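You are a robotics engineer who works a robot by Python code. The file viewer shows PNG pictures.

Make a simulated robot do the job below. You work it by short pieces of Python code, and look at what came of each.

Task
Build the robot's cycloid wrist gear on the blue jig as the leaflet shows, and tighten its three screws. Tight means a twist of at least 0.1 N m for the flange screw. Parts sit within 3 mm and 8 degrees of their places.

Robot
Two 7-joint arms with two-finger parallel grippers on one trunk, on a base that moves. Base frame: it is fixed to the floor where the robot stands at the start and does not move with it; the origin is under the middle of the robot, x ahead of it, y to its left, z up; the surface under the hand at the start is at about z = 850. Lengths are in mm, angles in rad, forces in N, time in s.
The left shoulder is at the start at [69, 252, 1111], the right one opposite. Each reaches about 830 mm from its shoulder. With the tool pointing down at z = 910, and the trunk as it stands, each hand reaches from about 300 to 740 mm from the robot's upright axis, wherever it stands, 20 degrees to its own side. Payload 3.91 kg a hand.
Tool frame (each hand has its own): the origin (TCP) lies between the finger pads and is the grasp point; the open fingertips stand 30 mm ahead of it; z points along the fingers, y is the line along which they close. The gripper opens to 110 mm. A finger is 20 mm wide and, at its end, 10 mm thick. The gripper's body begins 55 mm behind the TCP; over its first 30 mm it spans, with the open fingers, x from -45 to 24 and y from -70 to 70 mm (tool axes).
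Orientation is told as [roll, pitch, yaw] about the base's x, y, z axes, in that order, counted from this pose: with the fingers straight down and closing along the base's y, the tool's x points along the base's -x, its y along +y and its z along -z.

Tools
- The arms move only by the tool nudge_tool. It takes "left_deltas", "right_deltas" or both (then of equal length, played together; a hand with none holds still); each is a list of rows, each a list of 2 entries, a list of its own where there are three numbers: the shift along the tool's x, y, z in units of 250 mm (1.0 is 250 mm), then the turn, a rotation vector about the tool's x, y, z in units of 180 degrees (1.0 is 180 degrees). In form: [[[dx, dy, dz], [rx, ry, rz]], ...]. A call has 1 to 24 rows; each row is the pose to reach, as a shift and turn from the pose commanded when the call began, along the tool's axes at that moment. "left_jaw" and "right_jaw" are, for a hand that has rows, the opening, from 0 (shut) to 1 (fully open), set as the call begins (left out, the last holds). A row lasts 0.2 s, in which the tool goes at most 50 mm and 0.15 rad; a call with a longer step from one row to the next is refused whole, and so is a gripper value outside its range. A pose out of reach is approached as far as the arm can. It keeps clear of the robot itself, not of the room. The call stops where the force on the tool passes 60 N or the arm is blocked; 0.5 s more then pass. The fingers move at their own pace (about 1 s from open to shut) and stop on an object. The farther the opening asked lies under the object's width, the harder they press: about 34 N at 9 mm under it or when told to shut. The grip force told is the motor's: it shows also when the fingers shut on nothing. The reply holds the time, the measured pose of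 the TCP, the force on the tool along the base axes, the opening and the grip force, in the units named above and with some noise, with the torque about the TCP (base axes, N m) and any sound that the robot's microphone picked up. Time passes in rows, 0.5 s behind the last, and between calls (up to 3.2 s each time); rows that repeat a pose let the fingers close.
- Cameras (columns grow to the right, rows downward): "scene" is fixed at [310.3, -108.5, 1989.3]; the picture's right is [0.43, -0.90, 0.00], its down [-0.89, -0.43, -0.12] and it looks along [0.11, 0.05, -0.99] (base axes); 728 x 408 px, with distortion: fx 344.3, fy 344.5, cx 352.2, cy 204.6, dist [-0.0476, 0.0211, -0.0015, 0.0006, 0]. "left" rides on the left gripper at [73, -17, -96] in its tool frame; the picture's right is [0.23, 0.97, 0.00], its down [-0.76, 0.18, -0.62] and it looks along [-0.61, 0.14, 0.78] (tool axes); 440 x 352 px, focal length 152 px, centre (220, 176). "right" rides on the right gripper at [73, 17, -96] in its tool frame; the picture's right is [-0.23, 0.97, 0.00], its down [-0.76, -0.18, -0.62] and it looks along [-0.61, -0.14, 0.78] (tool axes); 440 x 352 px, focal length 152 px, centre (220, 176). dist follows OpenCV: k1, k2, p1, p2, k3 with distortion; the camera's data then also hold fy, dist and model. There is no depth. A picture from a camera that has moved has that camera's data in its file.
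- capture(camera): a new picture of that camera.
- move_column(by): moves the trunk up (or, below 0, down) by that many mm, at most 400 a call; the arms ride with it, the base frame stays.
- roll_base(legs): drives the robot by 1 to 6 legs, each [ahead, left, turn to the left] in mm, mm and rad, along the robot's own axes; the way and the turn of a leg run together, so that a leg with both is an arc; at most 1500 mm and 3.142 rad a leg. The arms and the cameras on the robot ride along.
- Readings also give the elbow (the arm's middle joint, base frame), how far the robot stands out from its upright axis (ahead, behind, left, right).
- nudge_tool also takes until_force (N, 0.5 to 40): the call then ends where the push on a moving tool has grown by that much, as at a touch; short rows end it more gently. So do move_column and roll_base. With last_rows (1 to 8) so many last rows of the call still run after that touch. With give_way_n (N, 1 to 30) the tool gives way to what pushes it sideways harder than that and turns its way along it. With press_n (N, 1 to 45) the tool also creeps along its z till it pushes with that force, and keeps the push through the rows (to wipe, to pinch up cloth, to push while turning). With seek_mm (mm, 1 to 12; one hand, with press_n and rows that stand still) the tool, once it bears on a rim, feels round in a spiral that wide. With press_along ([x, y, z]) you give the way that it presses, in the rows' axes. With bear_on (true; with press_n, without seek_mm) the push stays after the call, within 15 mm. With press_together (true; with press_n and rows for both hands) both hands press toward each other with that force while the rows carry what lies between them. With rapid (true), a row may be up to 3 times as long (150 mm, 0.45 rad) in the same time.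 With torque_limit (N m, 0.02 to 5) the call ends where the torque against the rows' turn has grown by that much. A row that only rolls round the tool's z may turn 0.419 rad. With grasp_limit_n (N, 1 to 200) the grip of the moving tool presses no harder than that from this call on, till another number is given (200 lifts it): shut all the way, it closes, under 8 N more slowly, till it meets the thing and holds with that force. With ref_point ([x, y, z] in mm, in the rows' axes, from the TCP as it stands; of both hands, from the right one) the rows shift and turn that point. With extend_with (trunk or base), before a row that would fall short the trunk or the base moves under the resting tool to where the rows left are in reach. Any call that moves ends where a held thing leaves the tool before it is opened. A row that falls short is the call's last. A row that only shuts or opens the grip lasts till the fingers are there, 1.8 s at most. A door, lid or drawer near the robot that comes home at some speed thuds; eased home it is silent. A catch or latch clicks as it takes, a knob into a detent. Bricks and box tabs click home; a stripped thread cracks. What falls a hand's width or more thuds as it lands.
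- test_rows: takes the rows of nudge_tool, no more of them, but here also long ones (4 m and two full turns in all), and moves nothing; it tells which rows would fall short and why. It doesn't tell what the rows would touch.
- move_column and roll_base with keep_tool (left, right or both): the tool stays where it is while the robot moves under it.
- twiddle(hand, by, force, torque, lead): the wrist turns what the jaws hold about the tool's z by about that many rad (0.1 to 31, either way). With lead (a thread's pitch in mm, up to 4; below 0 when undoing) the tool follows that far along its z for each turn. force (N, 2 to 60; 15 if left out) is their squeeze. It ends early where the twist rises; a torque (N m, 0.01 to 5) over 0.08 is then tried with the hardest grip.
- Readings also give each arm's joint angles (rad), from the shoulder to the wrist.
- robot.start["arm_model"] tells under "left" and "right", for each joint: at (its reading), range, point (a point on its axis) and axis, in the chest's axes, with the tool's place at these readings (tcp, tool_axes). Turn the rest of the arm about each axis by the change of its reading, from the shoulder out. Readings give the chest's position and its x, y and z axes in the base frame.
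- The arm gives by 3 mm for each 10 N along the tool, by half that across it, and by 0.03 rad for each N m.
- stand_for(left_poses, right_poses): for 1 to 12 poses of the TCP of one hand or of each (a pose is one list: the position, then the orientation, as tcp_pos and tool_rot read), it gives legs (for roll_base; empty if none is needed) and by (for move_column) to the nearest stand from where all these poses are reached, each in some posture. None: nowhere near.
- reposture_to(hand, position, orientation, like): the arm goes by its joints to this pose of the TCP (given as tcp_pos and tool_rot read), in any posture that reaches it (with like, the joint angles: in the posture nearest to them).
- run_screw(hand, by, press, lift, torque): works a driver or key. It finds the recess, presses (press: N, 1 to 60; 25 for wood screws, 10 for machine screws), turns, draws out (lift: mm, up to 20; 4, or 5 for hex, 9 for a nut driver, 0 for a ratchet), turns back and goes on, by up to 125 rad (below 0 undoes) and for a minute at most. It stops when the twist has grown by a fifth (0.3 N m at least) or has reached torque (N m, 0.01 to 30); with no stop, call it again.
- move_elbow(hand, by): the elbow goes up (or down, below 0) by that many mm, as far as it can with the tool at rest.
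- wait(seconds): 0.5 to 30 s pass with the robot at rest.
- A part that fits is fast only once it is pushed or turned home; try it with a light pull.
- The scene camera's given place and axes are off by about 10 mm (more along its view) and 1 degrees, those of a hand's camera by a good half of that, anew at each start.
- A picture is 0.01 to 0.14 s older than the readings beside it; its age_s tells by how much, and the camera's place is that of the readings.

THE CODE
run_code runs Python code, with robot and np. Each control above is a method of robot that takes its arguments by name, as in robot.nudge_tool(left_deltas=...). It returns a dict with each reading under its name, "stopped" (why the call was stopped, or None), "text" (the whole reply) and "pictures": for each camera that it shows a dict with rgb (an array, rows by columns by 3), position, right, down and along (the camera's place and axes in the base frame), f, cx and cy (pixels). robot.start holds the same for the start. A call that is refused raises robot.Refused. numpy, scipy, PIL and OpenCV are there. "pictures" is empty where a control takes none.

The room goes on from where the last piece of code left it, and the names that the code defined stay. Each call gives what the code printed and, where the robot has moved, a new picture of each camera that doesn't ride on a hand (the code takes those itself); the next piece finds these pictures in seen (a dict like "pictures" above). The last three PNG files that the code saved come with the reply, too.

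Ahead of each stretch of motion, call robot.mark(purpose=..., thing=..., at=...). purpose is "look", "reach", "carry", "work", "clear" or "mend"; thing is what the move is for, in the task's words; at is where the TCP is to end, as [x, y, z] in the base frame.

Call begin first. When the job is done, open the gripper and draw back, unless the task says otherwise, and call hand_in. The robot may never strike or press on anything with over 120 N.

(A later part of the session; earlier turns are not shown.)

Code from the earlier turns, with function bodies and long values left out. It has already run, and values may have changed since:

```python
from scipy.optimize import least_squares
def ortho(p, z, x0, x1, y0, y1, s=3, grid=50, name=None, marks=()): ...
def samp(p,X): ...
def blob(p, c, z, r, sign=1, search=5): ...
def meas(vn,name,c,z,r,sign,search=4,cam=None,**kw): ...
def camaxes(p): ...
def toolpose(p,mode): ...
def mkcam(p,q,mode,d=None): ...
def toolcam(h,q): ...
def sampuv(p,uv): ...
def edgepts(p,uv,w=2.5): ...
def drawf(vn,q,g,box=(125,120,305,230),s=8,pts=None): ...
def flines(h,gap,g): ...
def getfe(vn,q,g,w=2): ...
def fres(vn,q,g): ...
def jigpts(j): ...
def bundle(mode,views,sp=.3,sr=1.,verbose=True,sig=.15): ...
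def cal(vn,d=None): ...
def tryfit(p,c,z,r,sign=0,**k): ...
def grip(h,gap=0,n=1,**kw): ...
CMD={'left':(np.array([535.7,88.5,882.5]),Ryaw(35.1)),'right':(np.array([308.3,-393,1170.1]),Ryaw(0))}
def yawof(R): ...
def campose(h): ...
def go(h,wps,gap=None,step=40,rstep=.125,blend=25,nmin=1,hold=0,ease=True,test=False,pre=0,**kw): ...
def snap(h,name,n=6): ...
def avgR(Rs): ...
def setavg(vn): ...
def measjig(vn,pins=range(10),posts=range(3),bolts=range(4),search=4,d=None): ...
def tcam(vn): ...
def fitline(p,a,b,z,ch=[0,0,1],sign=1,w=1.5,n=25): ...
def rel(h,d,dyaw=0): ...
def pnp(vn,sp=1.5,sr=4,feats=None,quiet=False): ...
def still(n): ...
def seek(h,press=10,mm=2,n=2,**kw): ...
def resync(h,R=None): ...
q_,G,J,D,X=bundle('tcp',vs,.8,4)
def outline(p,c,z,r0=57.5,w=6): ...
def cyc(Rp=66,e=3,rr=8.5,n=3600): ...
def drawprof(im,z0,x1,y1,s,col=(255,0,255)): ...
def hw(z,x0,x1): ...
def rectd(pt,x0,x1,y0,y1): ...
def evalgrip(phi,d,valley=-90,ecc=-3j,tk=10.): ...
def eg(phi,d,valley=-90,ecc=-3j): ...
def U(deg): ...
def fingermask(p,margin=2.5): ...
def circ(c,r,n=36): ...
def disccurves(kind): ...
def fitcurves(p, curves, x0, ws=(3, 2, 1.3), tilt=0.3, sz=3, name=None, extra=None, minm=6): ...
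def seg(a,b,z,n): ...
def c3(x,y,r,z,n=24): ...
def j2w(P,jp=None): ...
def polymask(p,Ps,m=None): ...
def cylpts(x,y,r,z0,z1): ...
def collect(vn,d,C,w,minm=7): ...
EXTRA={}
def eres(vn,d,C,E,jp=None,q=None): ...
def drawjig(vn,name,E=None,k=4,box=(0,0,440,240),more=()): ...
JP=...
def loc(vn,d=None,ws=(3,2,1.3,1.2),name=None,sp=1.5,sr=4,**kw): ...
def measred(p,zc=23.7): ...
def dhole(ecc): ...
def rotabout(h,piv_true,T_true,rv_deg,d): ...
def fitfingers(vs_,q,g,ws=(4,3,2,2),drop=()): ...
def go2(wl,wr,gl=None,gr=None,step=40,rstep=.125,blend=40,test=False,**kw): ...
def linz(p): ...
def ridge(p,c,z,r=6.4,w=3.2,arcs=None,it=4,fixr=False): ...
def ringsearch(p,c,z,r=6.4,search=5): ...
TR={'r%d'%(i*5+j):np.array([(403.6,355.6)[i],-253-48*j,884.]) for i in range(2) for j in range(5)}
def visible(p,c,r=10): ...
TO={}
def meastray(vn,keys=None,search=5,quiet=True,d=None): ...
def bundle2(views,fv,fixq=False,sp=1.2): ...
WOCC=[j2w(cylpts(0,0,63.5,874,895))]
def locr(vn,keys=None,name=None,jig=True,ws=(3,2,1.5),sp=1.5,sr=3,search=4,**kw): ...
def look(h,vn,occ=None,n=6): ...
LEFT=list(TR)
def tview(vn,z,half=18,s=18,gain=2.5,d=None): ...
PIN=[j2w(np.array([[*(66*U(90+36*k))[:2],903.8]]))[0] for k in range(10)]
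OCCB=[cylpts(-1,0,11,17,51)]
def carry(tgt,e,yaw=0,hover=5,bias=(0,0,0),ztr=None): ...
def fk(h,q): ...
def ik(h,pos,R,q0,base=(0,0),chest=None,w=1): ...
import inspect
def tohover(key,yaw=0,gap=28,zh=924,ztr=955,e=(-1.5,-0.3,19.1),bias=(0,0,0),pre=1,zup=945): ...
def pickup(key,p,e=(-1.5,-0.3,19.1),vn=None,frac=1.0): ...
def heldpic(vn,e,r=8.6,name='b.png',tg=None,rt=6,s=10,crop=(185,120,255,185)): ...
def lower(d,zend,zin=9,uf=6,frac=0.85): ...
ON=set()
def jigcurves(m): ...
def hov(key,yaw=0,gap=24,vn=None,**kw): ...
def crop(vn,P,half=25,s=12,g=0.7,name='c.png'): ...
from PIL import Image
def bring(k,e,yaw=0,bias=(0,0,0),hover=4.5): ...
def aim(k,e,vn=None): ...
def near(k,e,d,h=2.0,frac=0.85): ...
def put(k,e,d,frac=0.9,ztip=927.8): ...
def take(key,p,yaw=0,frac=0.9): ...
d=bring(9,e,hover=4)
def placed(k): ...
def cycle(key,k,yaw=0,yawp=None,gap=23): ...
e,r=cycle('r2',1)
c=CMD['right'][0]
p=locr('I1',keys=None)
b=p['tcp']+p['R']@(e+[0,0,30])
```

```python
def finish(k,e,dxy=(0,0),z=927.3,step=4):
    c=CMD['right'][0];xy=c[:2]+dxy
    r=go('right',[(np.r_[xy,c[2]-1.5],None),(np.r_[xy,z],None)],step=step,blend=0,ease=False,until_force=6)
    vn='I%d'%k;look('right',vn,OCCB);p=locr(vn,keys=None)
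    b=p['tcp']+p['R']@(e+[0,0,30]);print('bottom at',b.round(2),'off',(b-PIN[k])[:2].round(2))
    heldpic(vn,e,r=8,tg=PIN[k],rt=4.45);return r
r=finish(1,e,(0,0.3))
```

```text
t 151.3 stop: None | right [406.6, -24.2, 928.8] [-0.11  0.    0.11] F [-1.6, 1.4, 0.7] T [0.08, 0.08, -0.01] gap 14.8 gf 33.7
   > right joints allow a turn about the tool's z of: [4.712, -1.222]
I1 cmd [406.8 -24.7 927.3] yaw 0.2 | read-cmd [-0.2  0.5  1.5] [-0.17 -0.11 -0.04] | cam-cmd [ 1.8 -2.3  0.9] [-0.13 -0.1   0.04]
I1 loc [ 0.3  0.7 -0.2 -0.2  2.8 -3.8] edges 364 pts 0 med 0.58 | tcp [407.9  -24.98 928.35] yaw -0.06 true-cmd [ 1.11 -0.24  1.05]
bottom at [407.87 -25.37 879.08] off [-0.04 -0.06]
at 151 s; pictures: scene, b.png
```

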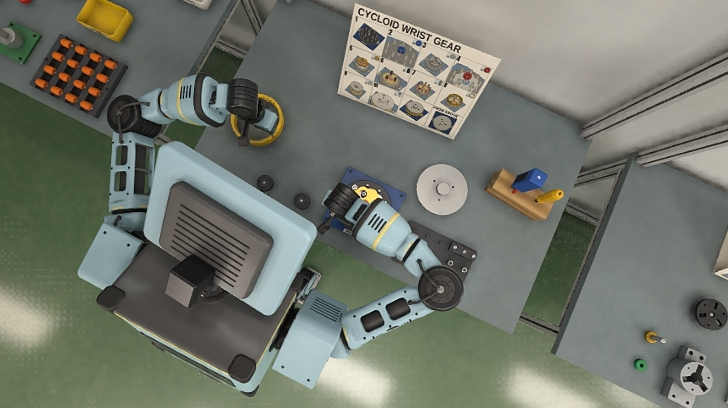

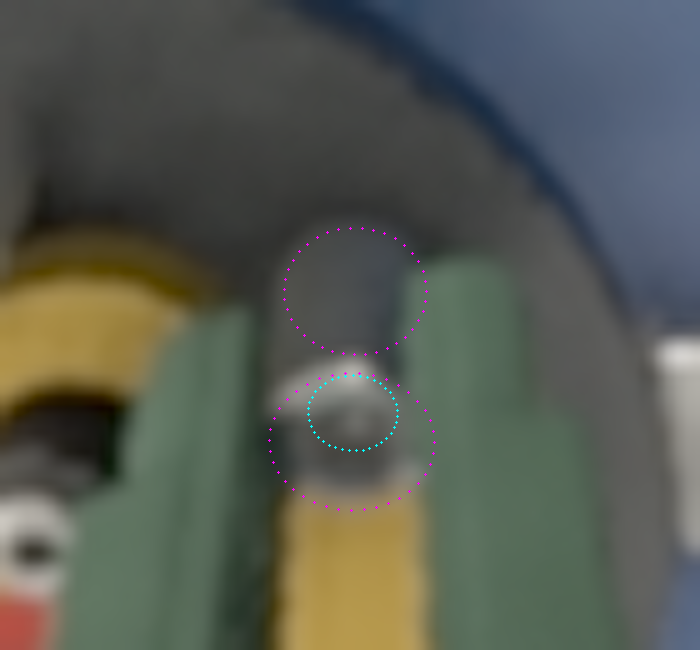

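```python
def cycle(key,k,yaw=0,yawp=None,gap=23):
    yawp=yaw if yawp is None else yawp
    p,d=hov(key,yaw=yaw,gap=gap);assert np.linalg.norm(d[:2])<4.5
    e=take(key,p,yaw)
    d=bring(k,e,yaw=yawp,hover=8)
    assert np.linalg.norm(d[:2])<5 and d[2]<-0.3
    if np.linalg.norm(d[:2])>1.8 or d[2]<-7: d=near(k,e,d,h=min(2.5,-d[2]))
    r=put(k,e,d);return e,r
placed(1)
e,r=cycle('r5',8)
```

```text
t 153.8 stop: None | right [354.7, -252.0, 923.9] [-0.4   0.34  0.06] F [0.4, 0.0, 0.4] T [-0.02, 0.02, 0.01] gap 22.8 gf 0.1
   > right joints allow a turn about the tool's z of: [5.236, -0.524]
Hr5 cmd [ 354.7 -252.3  924. ] yaw -0.0 | read-cmd [ 0.   0.3 -0.1] [-0.4   0.34  0.06] | cam-cmd [ 1.6 -1.9 -1.6] [-0.43  0.02  0.25]
Hr5 loc [ 0.4  1.8  1.   0.6 -3.3  0.5] edges 241 pts 6 med 0.61 | tcp [ 355.84 -251.32  924.18] yaw 0.18 true-cmd [1.14 1.01 0.18]
to go [ -1.14  -0.88 -18.77]
t 154.8 stop: None | right [355.4, -253.0, 908.0] [-0.11  0.11 -0.17] F [-0.1, 0.3, 1.1] T [0.0, 0.02, 0.0] gap 22.8 gf 0.0
   > right joints allow a turn about the tool's z of: [5.236, -0.524]
t 155.4 stop: None | right [355.4, -252.8, 908.1] [-0.11  0.   -0.17] F [0.6, -0.6, 0.6] T [-0.01, 0.01, 0.02] gap 14.7 gf 33.4
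   > right joints allow a turn about the tool's z of: [5.236, -0.524]
Gr5 cmd [ 354.8 -252.2  905.4] yaw -0.0 | read-cmd [ 0.6 -0.6  2.7] [-0.11  0.   -0.17] | cam-cmd [ 1.5 -3.3  1.1] [ 0.07  0.08 -0.15]
Gr5 loc [ 0.   0.6 -0.3 -2.2 -2.3  0. ] edges 183 pts 6 med 0.74 | tcp [ 355.88 -253.55  906.96] yaw -0.16 true-cmd [ 1.07 -1.32  1.55]
e [ 0.42  0.97 21.55]
t 157.7 stop: None | right [512.1, -61.8, 964.6] [-0.11  0.11 -0.23] F [0.0, -0.2, 0.2] T [0.01, -0.01, -0.01] gap 14.6 gf 34.3
   > right joints allow a turn about the tool's z of: [5.236, -0.873]
P8 cmd [509.9 -58.1 963.4] yaw -0.0 | read-cmd [ 2.2 -3.7  1.2] [-0.11  0.11 -0.23] | cam-cmd [ 3.1 -5.7  1.4] [-0.05 -0.07 -0.15]
P8 loc [ 0.4  0.9 -0.3 -0.2  4.3 -3.2] edges 440 pts 0 med 0.61 | tcp [512.96 -61.94 964.34] yaw -0.38 true-cmd [ 3.1  -3.85  0.98]
bottom to go [-2.85  3.93 -8.99]
t 158.5 stop: None | right [507.9, -57.9, 957.8] [-0.11  0.11 -0.23] F [-0.6, -0.2, -0.3] T [-0.02, -0.04, 0.01] gap 14.6 gf 34.0
   > right joints allow a turn about the tool's z of: [5.061, -0.873]
N8 cmd [507.4 -54.7 956.9] yaw -0.0 | read-cmd [ 0.5 -3.2  0.9] [-0.11  0.11 -0.23] | cam-cmd [ 2.3 -3.4  2.3] [-0.03 -0.07 -0.07]
N8 loc [-0.1 -0.  -0.6 -0.   4.2 -3.5] edges 449 pts 0 med 0.65 | tcp [508.74 -58.06 957.87] yaw -0.35 true-cmd [ 1.3  -3.31  1.  ]
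bottom to go [ 1.36  0.03 -2.52]
t 160.8 stop: None | right [508.2, -57.7, 928.4] [-0.23  0.   -0.17] F [0.2, -1.6, -0.3] T [-0.06, -0.03, -0.02] gap 14.6 gf 33.6
   > right joints allow a turn about the tool's z of: [5.061, -0.873]
I8 cmd [508.7 -54.7 927.3] yaw -0.0 | read-cmd [-0.5 -3.   1.1] [-0.23  0.   -0.17] | cam-cmd [ 1.3 -5.3  0.6] [-0.08 -0.08 -0.13]
I8 loc [ 0.3  1.2  1.4 -0.2  1.6 -2.9] edges 406 pts 0 med 0.66 | tcp [509.44 -57.65 929.61] yaw -0.32 true-cmd [ 0.78 -2.93  2.31]
bottom at [508.97 -58.1  878.06] off [-0.47  0.29]
at 161 s; pictures: scene, c.png, a.png, b.png
```

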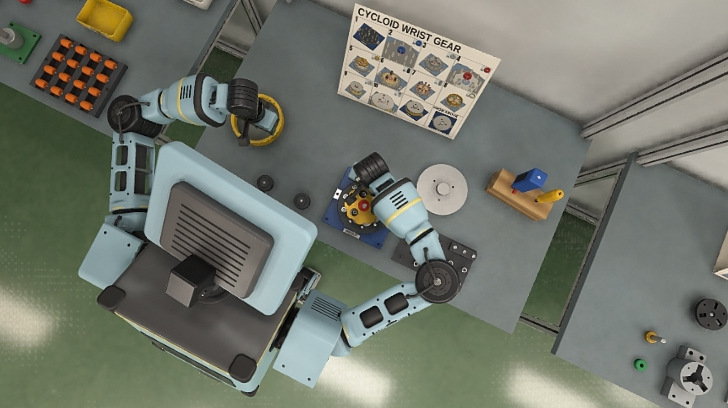

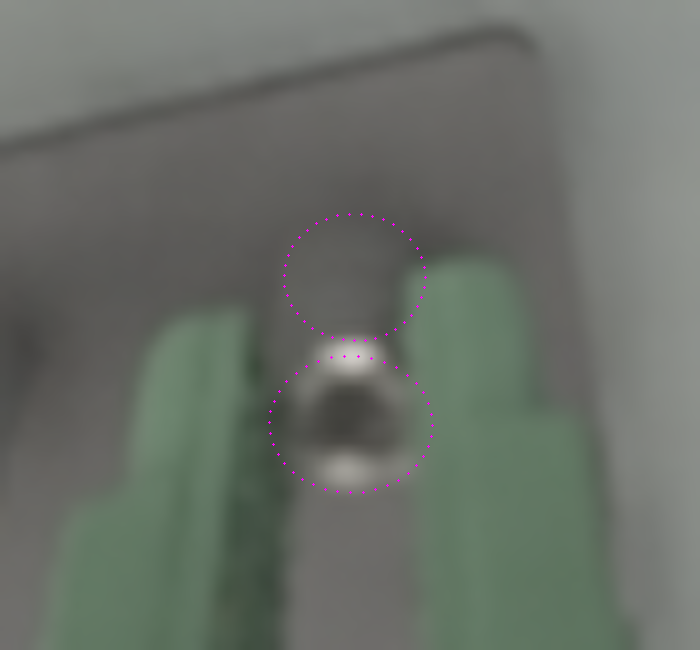

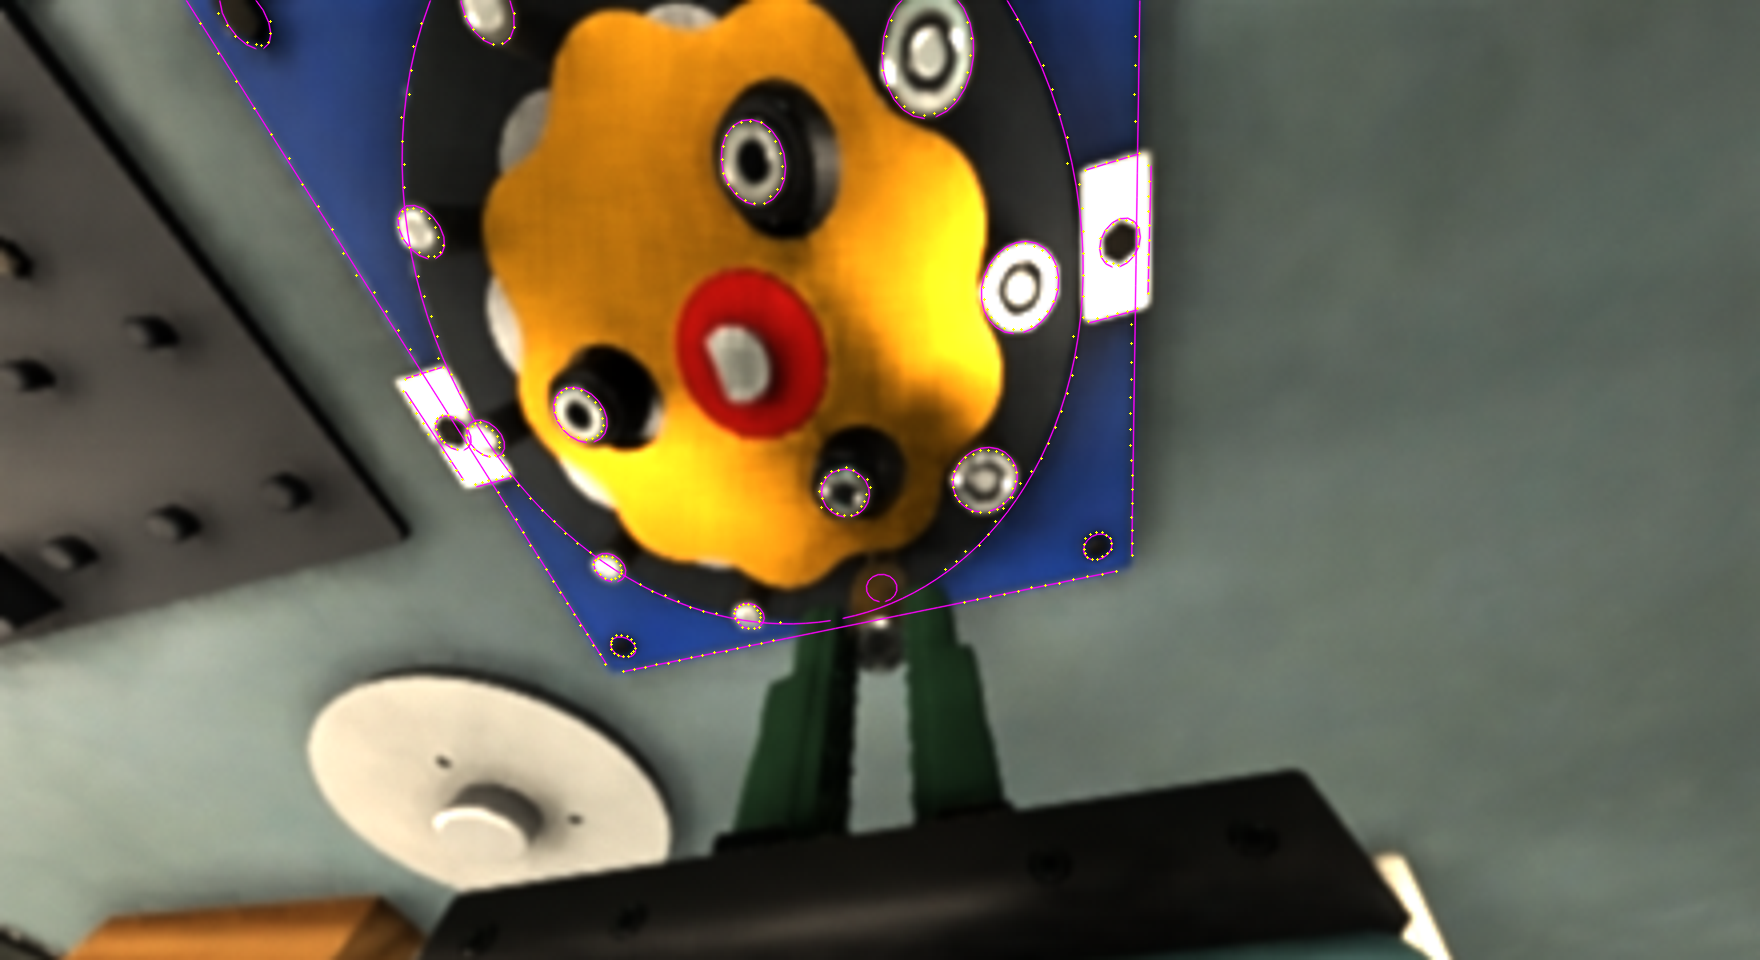

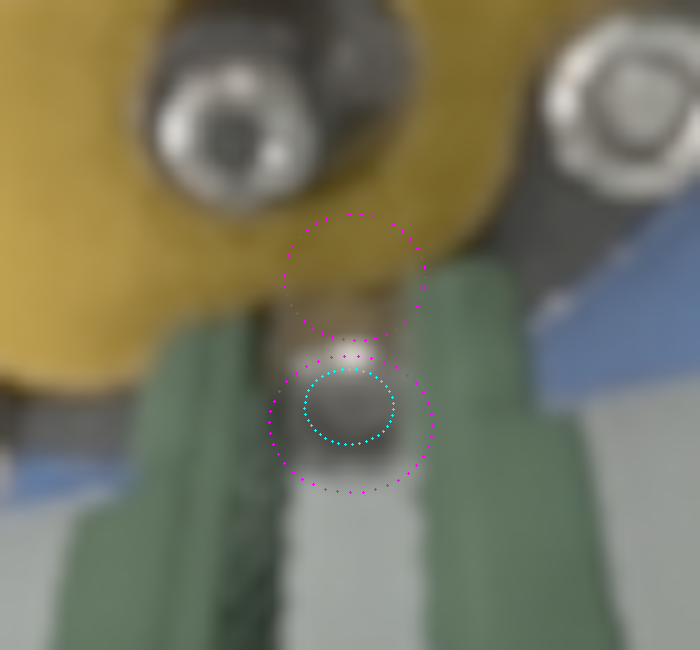

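```python
placed(8)
p=cal('I8',D['I8']);CMD['right']=((CMD['right'][0]+p['tcp'])/2,CMD['right'][1])
print(go('right',[((500,-60,950),None),((350,-333,950),-55),((350,-333,905),-55),((350,-333,970),-55),((446,-144,970),-55),((446,-144,928),-55)],step=100,rstep=.5,test=True))
p,d=hov('r7',yaw=-55,gap=23)
```

```text
every row is in reach
t 164.1 stop: None | right [346.6, -332.3, 922.6] [  0.17  -0.29 -55.  ] F [-0.1, -0.8, -0.7] T [0.0, 0.04, 0.04] gap 22.8 gf 0.0
   > right joints allow a turn about the tool's z of: [4.712, -1.222]
Hr7 cmd [ 350.2 -332.   924. ] yaw -55.0 | read-cmd [-3.6 -0.3 -1.4] [-0.14 -0.31 -0.  ] | cam-cmd [-0.1 -3.1  0.8] [-0.18 -0.3   0.06]
Hr7 loc [ 0.3  1.7 -0.2  0.1 -0.  -0.1] edges 0 pts 1 med 0.03 | tcp [ 348.64 -331.97  923.5 ] yaw -54.98 true-cmd [-1.58  0.04 -0.5 ]
to go [  1.48   0.01 -18.1 ]
at 164 s; pictures: scene, a.png
```

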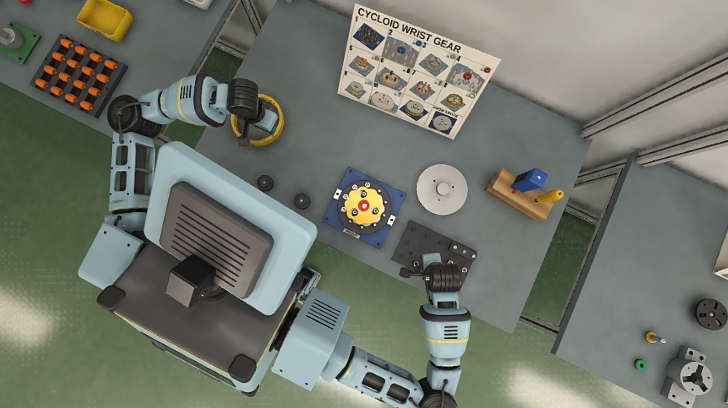

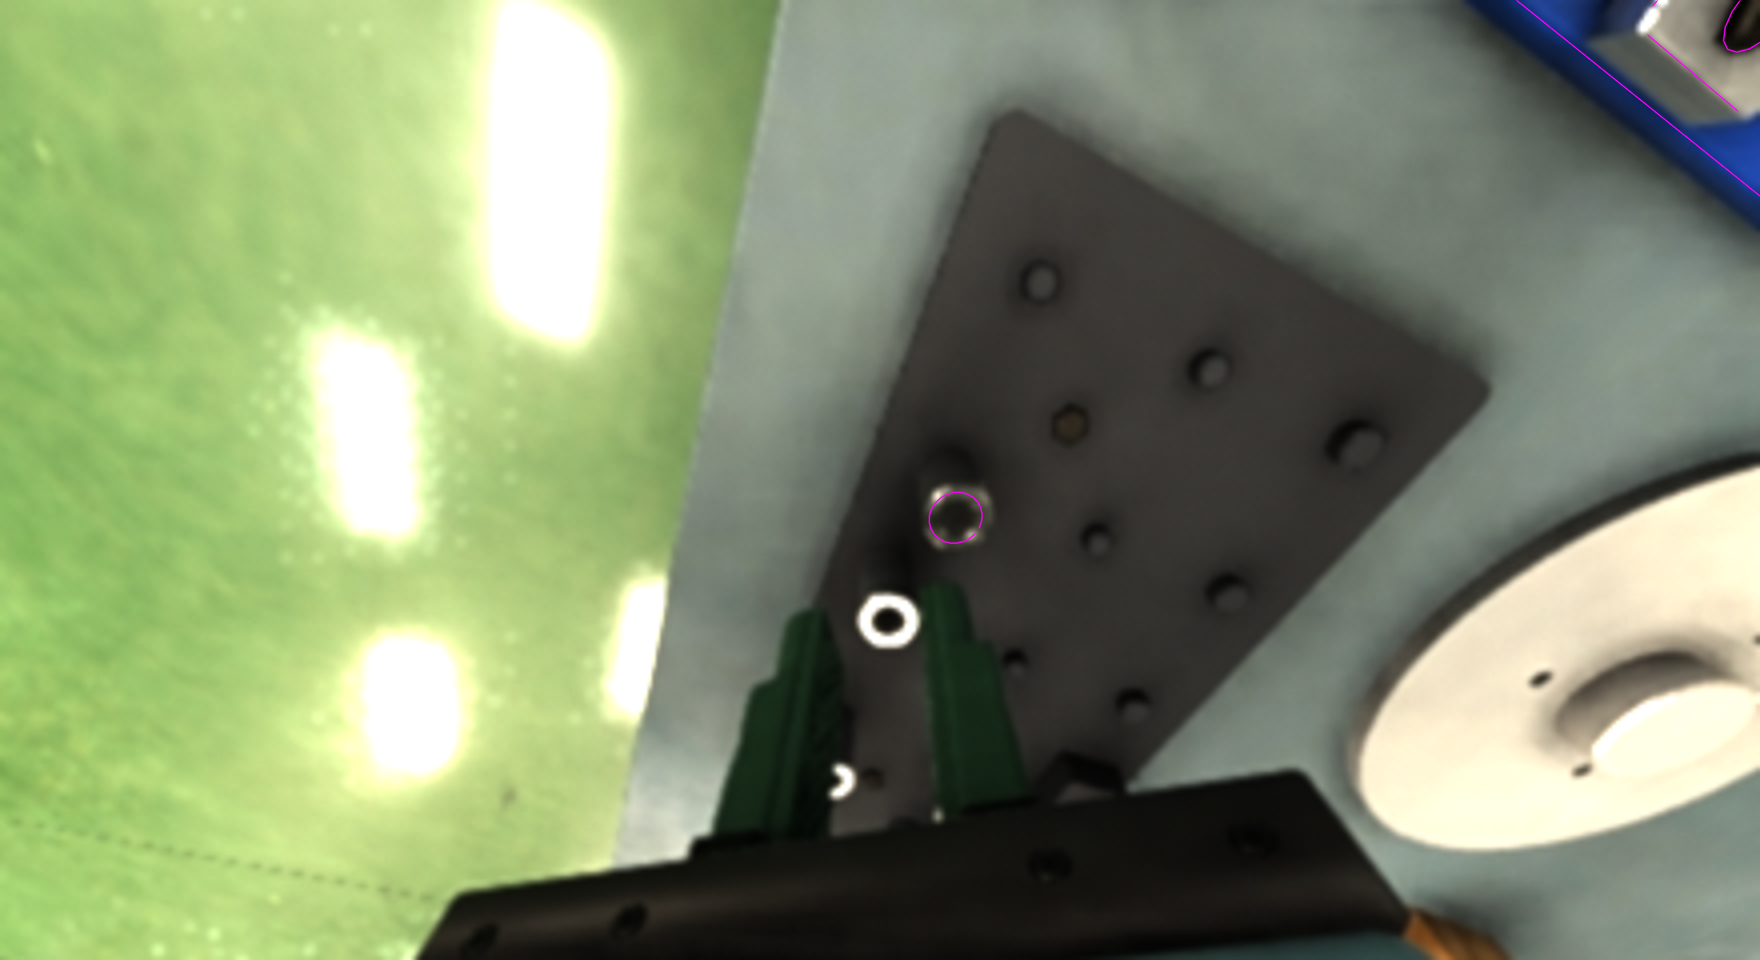

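```python
a=ortho(cal('Hr1',D['Hr1']),855.4,310,490,-490,-210,4,20,None)
b=ortho(cal('Hr7',D['Hr7']),855.4,310,490,-490,-210,4,20,None)
Image.fromarray(np.vstack([a,b])).save('a.png')
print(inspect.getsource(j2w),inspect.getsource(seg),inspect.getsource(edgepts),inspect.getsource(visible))
```

```text
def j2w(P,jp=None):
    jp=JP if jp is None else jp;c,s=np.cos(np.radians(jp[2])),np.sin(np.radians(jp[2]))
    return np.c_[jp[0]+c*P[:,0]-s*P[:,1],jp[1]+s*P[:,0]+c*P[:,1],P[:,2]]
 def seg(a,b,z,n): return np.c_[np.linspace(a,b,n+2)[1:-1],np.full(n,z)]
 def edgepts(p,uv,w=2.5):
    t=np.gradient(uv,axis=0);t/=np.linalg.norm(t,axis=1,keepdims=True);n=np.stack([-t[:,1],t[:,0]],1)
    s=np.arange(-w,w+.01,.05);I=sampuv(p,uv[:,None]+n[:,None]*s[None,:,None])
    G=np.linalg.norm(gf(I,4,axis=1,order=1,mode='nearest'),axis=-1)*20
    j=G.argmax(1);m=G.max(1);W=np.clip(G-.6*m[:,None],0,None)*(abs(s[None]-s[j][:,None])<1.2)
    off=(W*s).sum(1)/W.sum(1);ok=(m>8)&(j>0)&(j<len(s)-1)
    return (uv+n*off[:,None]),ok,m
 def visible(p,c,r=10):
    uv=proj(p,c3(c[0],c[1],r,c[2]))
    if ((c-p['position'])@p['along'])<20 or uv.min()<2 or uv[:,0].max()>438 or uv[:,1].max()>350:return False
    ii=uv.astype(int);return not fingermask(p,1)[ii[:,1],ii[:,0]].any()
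at 164 s; pictures: a.png
```

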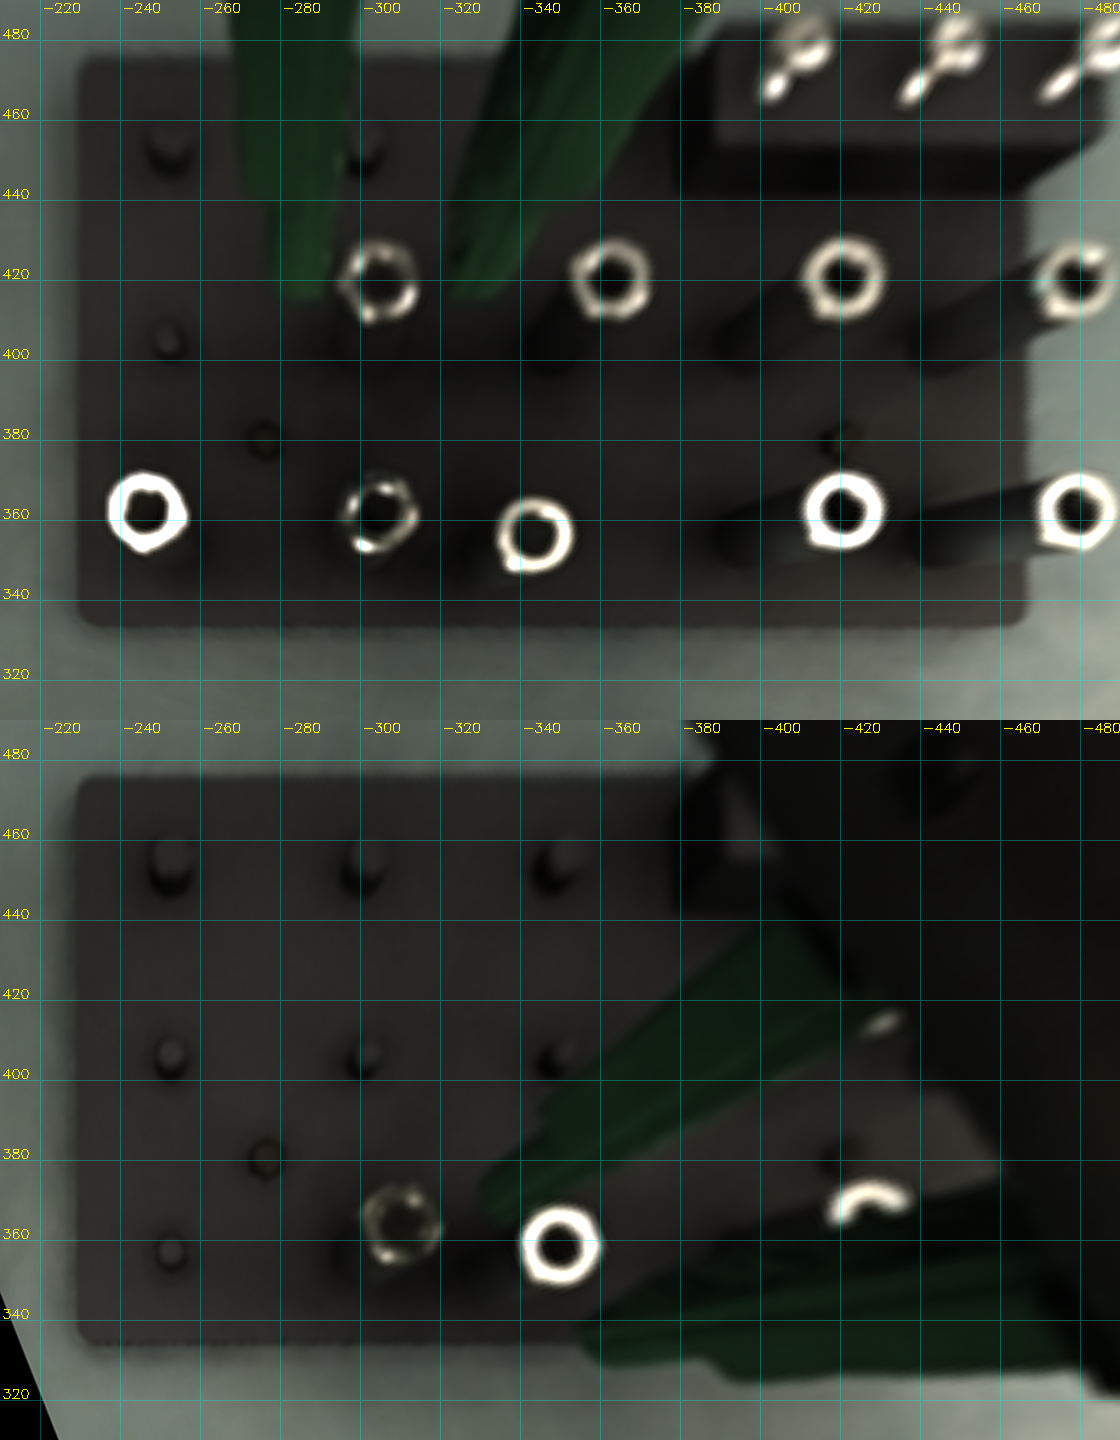

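```python
def w2j(P):
    c,s=np.cos(np.radians(JP[2])),np.sin(np.radians(JP[2]));x=P[:,0]-JP[0];y=P[:,1]-JP[1]
    return np.c_[c*x+s*y,-s*x+c*y,P[:,2]]
def traycurves(t):
    x0,x1,y0,y1,z,a=t;C={}
    def rot(P): P=P.copy();X=P[:,0]-405;Y=P[:,1]+348;P[:,0]=405+X-a*Y;P[:,1]=-348+Y+a*X;return w2j(P)
    C['t0']=rot(seg((x0,y0+8),(x0,y1-8),z,44));C['t1']=rot(seg((x1,-365),(x1,y1-8),z,26))
    C['t2']=rot(seg((x0+8,y0),(430,y0),z,20));C['t3']=rot(seg((x0+8,y1),(x1-8,y1),z,28))
    return C
t=np.array([333.5,476,-467,-229.5,855.4,0]);vs=['R10','R11','R15','R16','Hr0','Hr1','Hr2','Hr5','Gr0','Gr1','Gr2','Gr5']
EXTRA.update(traycurves(t))
for w in (2.5,1.5):
    Es={vn:collect(vn,D[vn],traycurves(t),w,minm=6) for vn in vs}
    s=least_squares(lambda t:np.concatenate([eres(vn,D[vn],traycurves(t),Es[vn]) for vn in vs if Es[vn]]),t,loss='cauchy',f_scale=.3,x_scale=[1,1,1,1,1,.01]);t=s.x
    print(t.round(3),np.median(abs(s.fun)),len(s.fun))
for vn in vs:
    print(vn,{k:(len(Es[vn][k][0]),round(float(np.median(eres(vn,D[vn],traycurves(t),{k:Es[vn][k]}))),2)) for k in Es[vn]})
EXTRA.update(traycurves(t));TRAYM=t
p=locr('Hr7',keys=LEFT,name='a.png')
f=ridge(p,ringsearch(p,TR['r7'],885.4,6.4,4),885.4);print(f['c'],f['r'],f['res'],TR['r7'])
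```

```text
[ 333.152  478.48  -470.29  -228.188  852.486   -0.001] 0.18755233382444303 1082
[ 333.152  478.413 -470.194 -228.211  852.566   -0.001] 0.19032782829820455 1081
R10 {'t0': (44, -0.3), 't1': (9, 0.1), 't2': (15, 0.04), 't3': (28, -0.11)}
R11 {'t0': (40, -0.37), 't1': (8, 0.05), 't2': (15, 0.04), 't3': (28, -0.14)}
R15 {'t0': (34, -0.06), 't1': (18, 0.13), 't2': (19, 0.27), 't3': (27, 0.16)}
R16 {'t0': (30, 0.0), 't1': (18, 0.17), 't2': (20, 0.33), 't3': (26, 0.36)}
Hr0 {'t0': (44, 0.09), 't1': (10, -0.19), 't2': (14, -0.16), 't3': (14, -0.16)}
Hr1 {'t0': (44, -0.0), 't1': (10, -0.13), 't2': (19, -0.1), 't3': (28, -0.13)}
Hr2 {'t0': (44, 0.21), 't1': (16, -0.07), 't2': (20, 0.38), 't3': (28, 0.18)}
Hr5 {'t0': (44, 0.73), 't2': (13, -0.35), 't3': (5, -0.22)}
Gr0 {'t0': (44, -0.09), 't1': (8, -0.49), 't2': (14, -0.44), 't3': (16, -0.19)}
Gr1 {'t0': (44, 0.08), 't1': (9, -0.09), 't2': (13, -0.19), 't3': (28, -0.07)}
Gr2 {'t0': (44, 0.14), 't1': (17, -0.16), 't2': (20, 0.13), 't3': (28, 0.21)}
Gr5 {'t0': (44, 0.75), 't2': (13, -0.46), 't3': (7, -0.09)}
Hr7 loc [ 0.2  2.1  0.9  0.2  8.  -3.5] edges 77 pts 1 med 0.20 | tcp [ 348.53 -331.6   924.6 ] yaw -55.17 true-cmd [-1.7   0.41  0.6 ]
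[ 351.29783994 -333.34866141  885.4       ] 6.3003862016917545 0.04085401257172361 [ 350.4380341  -332.83486991  885.40946647]
at 164 s; pictures: a.png
```

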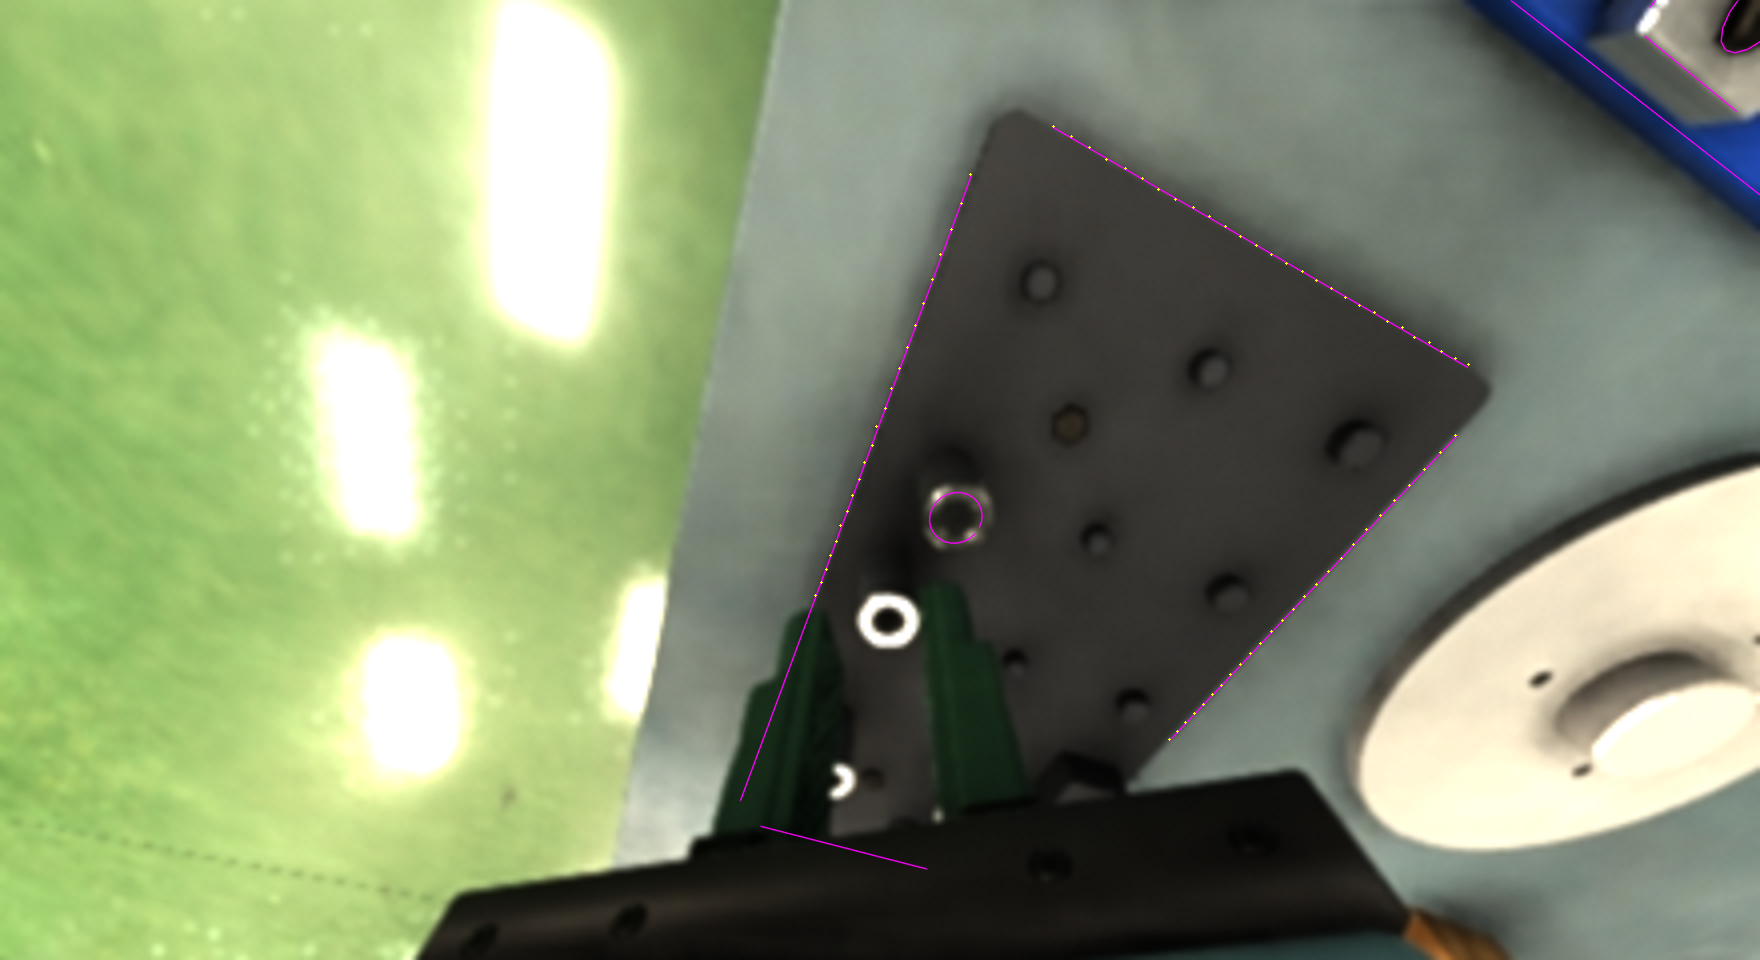

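```python
_mt0=meastray
def meastray(vn,keys=None,search=5,quiet=True,d=None):
    p=cal(vn,D.get(vn) if d is None else d)
    for k in (keys or TR):
        c=TR[k];tgt=(vn=='H'+k)
        if not(tgt or visible(p,c)):continue
        f=ridge(p,ringsearch(p,c,c[2],6.4,search),c[2])
        if f is None or f['res']>.2 or f['n']<40:continue
        TO[vn,k]=f['uv']
p=locr('Hr7',keys=LEFT);print([k for k in TO if k[0]=='Hr7'])
e=take('r7',p,-55)
print(D['Hr7'].round(1),D['Gr7'].round(1))
```

```text
Hr7 loc [-0.4  2.2 -0.1  0.4  0.2 -4.3] edges 76 pts 1 med 0.17 | tcp [ 347.93 -331.49  923.62] yaw -55.22 true-cmd [-2.3   0.52 -0.38]
[('Hr7', 'r7')]
t 165.2 stop: None | right [350.7, -333.1, 907.4] [  0.06   0.29 -55.  ] F [0.3, 0.6, -0.1] T [0.04, -0.02, -0.05] gap 22.8 gf 0.1
   > right joints allow a turn about the tool's z of: [4.712, -1.222]
t 165.8 stop: None | right [350.5, -333.1, 907.7] [ -0.23   0.29 -54.95] F [0.3, 0.2, 0.4] T [0.03, 0.0, -0.02] gap 14.3 gf 33.7
   > right joints allow a turn about the tool's z of: [4.712, -1.222]
Gr7 cmd [ 350.  -332.   905.4] yaw -55.0 | read-cmd [ 0.5 -1.1  2.3] [0.1  0.35 0.05] | cam-cmd [ 2.  -3.3  0.5] [0.12 0.21 0.07]
Gr7 loc [ 0.5  1.5 -0.3  0.   0.1 -3.7] edges 75 pts 0 med 0.16 | tcp [ 351.72 -332.68  906.48] yaw -55.15 true-cmd [ 1.72 -0.72  1.07]
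e [ 0.51 -1.08 21.07]
[-0.4  2.2 -0.1  0.4  0.2 -4.3] [ 0.5  1.5 -0.3  0.   0.1 -3.7]
at 166 s; pictures: scene, c.png
```

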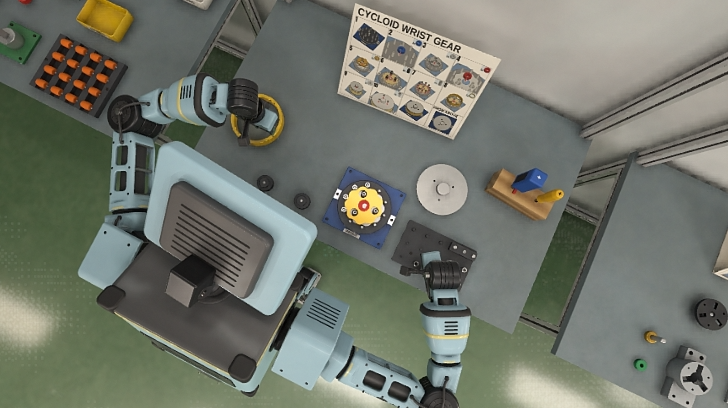

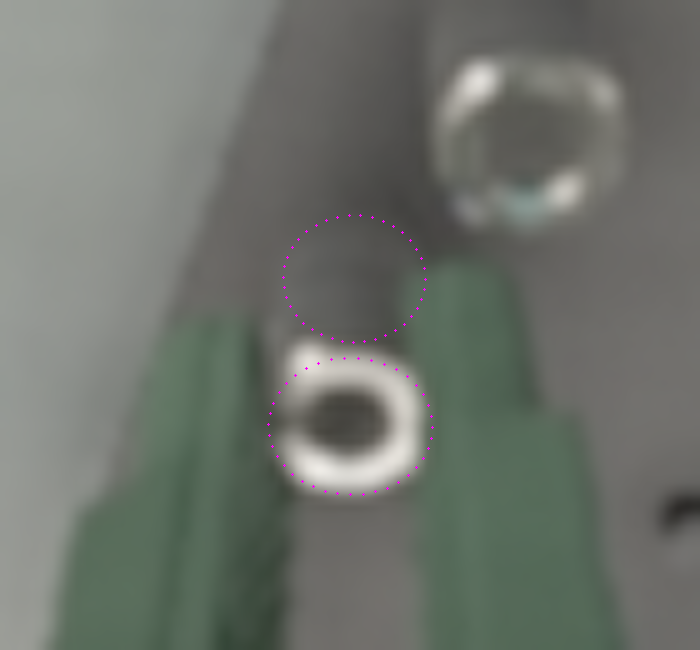

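```python
e[0]+=0.3
def setdown(k,e,yawp):
    d=bring(k,e,yaw=yawp,hover=7.5)
    assert np.linalg.norm(d[:2])<5.5 and d[2]<-0.3
    if np.linalg.norm(d[:2])>1.8 or d[2]<-7.5: d=near(k,e,d,h=min(2.5,-d[2]),frac=0.8)
    return put(k,e,d)
r=setdown(5,e,-55)
```

```text
t 167.8 stop: None | right [446.9, -144.2, 963.0] [ -0.23   0.29 -54.95] F [-0.7, 0.3, -0.9] T [-0.01, 0.01, 0.01] gap 14.3 gf 34.1
   > right joints allow a turn about the tool's z of: [4.189, -1.745]
P5 cmd [ 447.3 -145.2  962.4] yaw -55.0 | read-cmd [-0.4  1.   0.6] [0.1  0.35 0.05] | cam-cmd [ 1.9 -2.3  0.3] [0.17 0.24 0.05]
P5 loc [-0.7  0.8 -0.6 -0.8 -4.9 -1.4] edges 442 pts 0 med 0.64 | tcp [ 447.38 -145.05  962.28] yaw -55.03 true-cmd [ 0.08  0.18 -0.09]
bottom to go [-0.06 -0.26 -7.41]
t 170.4 stop: stopped in row 11 (right hand): the force on the tool changed by as much as was asked; the commanded pose now lies on the row's line, as far along as the tool got | right [447.0, -144.6, 938.2] [ -0.23   0.46 -54.95] F [-2.4, 1.8, -2.6] T [0.02, -0.01, 0.01] gap 14.2 gf 33.7
   > right joints allow a turn about the tool's z of: [4.189, -1.745]
   > stopped in row 11 (right hand): the force on the tool changed by as much as was asked; the commanded pose now lies on the row's line, as far along as the tool got
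  resync [ 447.4 -146.6  938.4]
I5 cmd [ 447.4 -146.6  938.4] yaw -54.9 | read-cmd [-0.4  2.  -0.2] [ 0.05 -0.01 -0.07] | cam-cmd [ 0.4 -2.   0.2] [-0.05  0.01  0.07]
I5 loc [-0.2  0.8 -0.4  1.3 -8.3 -1.5] edges 410 pts 0 med 0.72 | tcp [ 447.16 -145.85  938.01] yaw -54.96 true-cmd [-0.23  0.76 -0.39]
bottom at [ 446.46 -145.12  886.94] off [-0.14 -0.38]
at 170 s; pictures: scene, a.png, b.png
```

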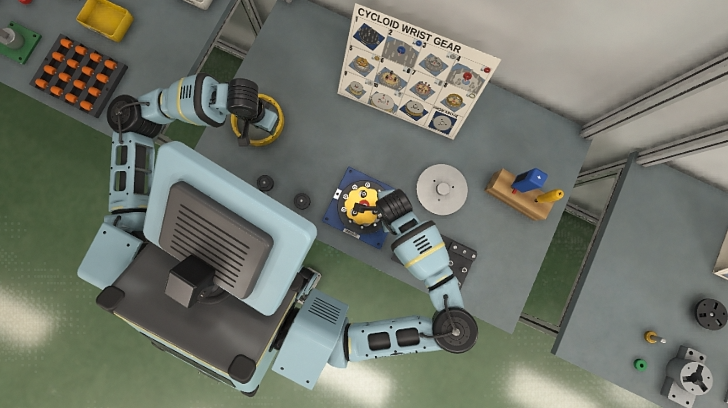

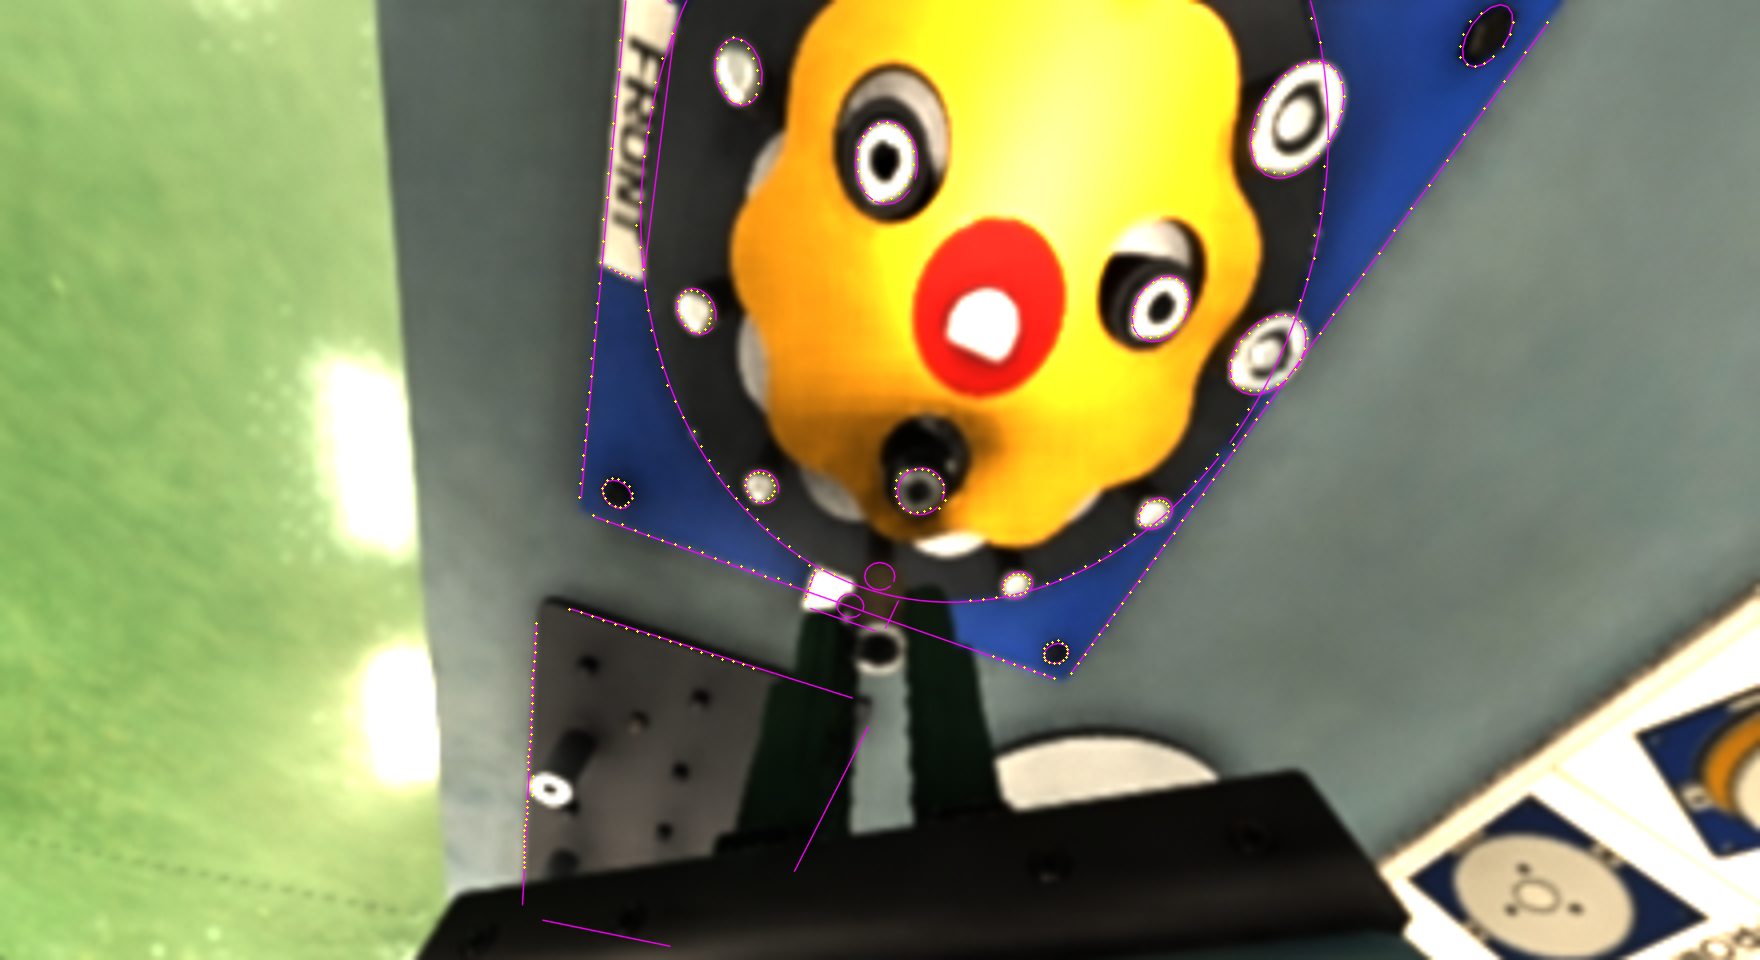

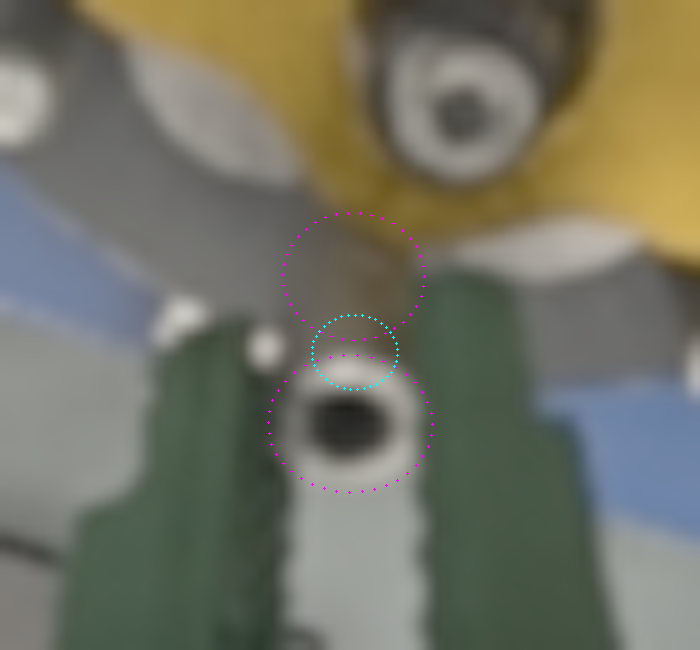

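```python
c=CMD['right'][0]
r=go('right',[(c+[-0.7,0.5,-1],None),(np.r_[c[0]-0.7,c[1]+0.5,928.3],None)],step=1.5,blend=0,ease=False,until_force=10)
look('right','I5',OCCB);p=locr('I5',keys=None,name='a.png')
b=p['tcp']+p['R']@(e+[0,0,30]);print('bottom at',b.round(2),'off',(b-PIN[5])[:2].round(2))
heldpic('I5',e,r=8,tg=PIN[5],rt=4.45)
```

```text
t 172.3 stop: stopped in row 7 (right hand): the force on the tool changed by as much as was asked; the commanded pose now lies on the row's line, as far along as the tool got | right [446.6, -146.0, 937.1] [ -0.46   0.29 -55.  ] F [-3.1, -1.5, 0.8] T [-0.08, 0.05, 0.0] gap 14.2 gf 34.4
   > right joints allow a turn about the tool's z of: [4.189, -1.745]
   > stopped in row 7 (right hand): the force on the tool changed by as much as was asked; the commanded pose now lies on the row's line, as far along as the tool got
   resync [ 447.5 -147.1  936.5]
I5 cmd [ 447.5 -147.1  936.5] yaw -54.9 | read-cmd [-0.9  1.1  0.6] [ 0.01  0.13 -0.06] | cam-cmd [ 0.9 -1.1 -0.6] [-0.01 -0.13  0.06]
I5 loc [-0.2  1.4 -0.6  1.6 -6.4 -1.4] edges 404 pts 0 med 0.61 | tcp [ 447.3  -145.69  935.92] yaw -55.02 true-cmd [-0.22  1.4  -0.6 ]
bottom at [ 446.55 -145.15  884.84] off [-0.05 -0.42]
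at 172 s; pictures: scene, a.png, b.png
```

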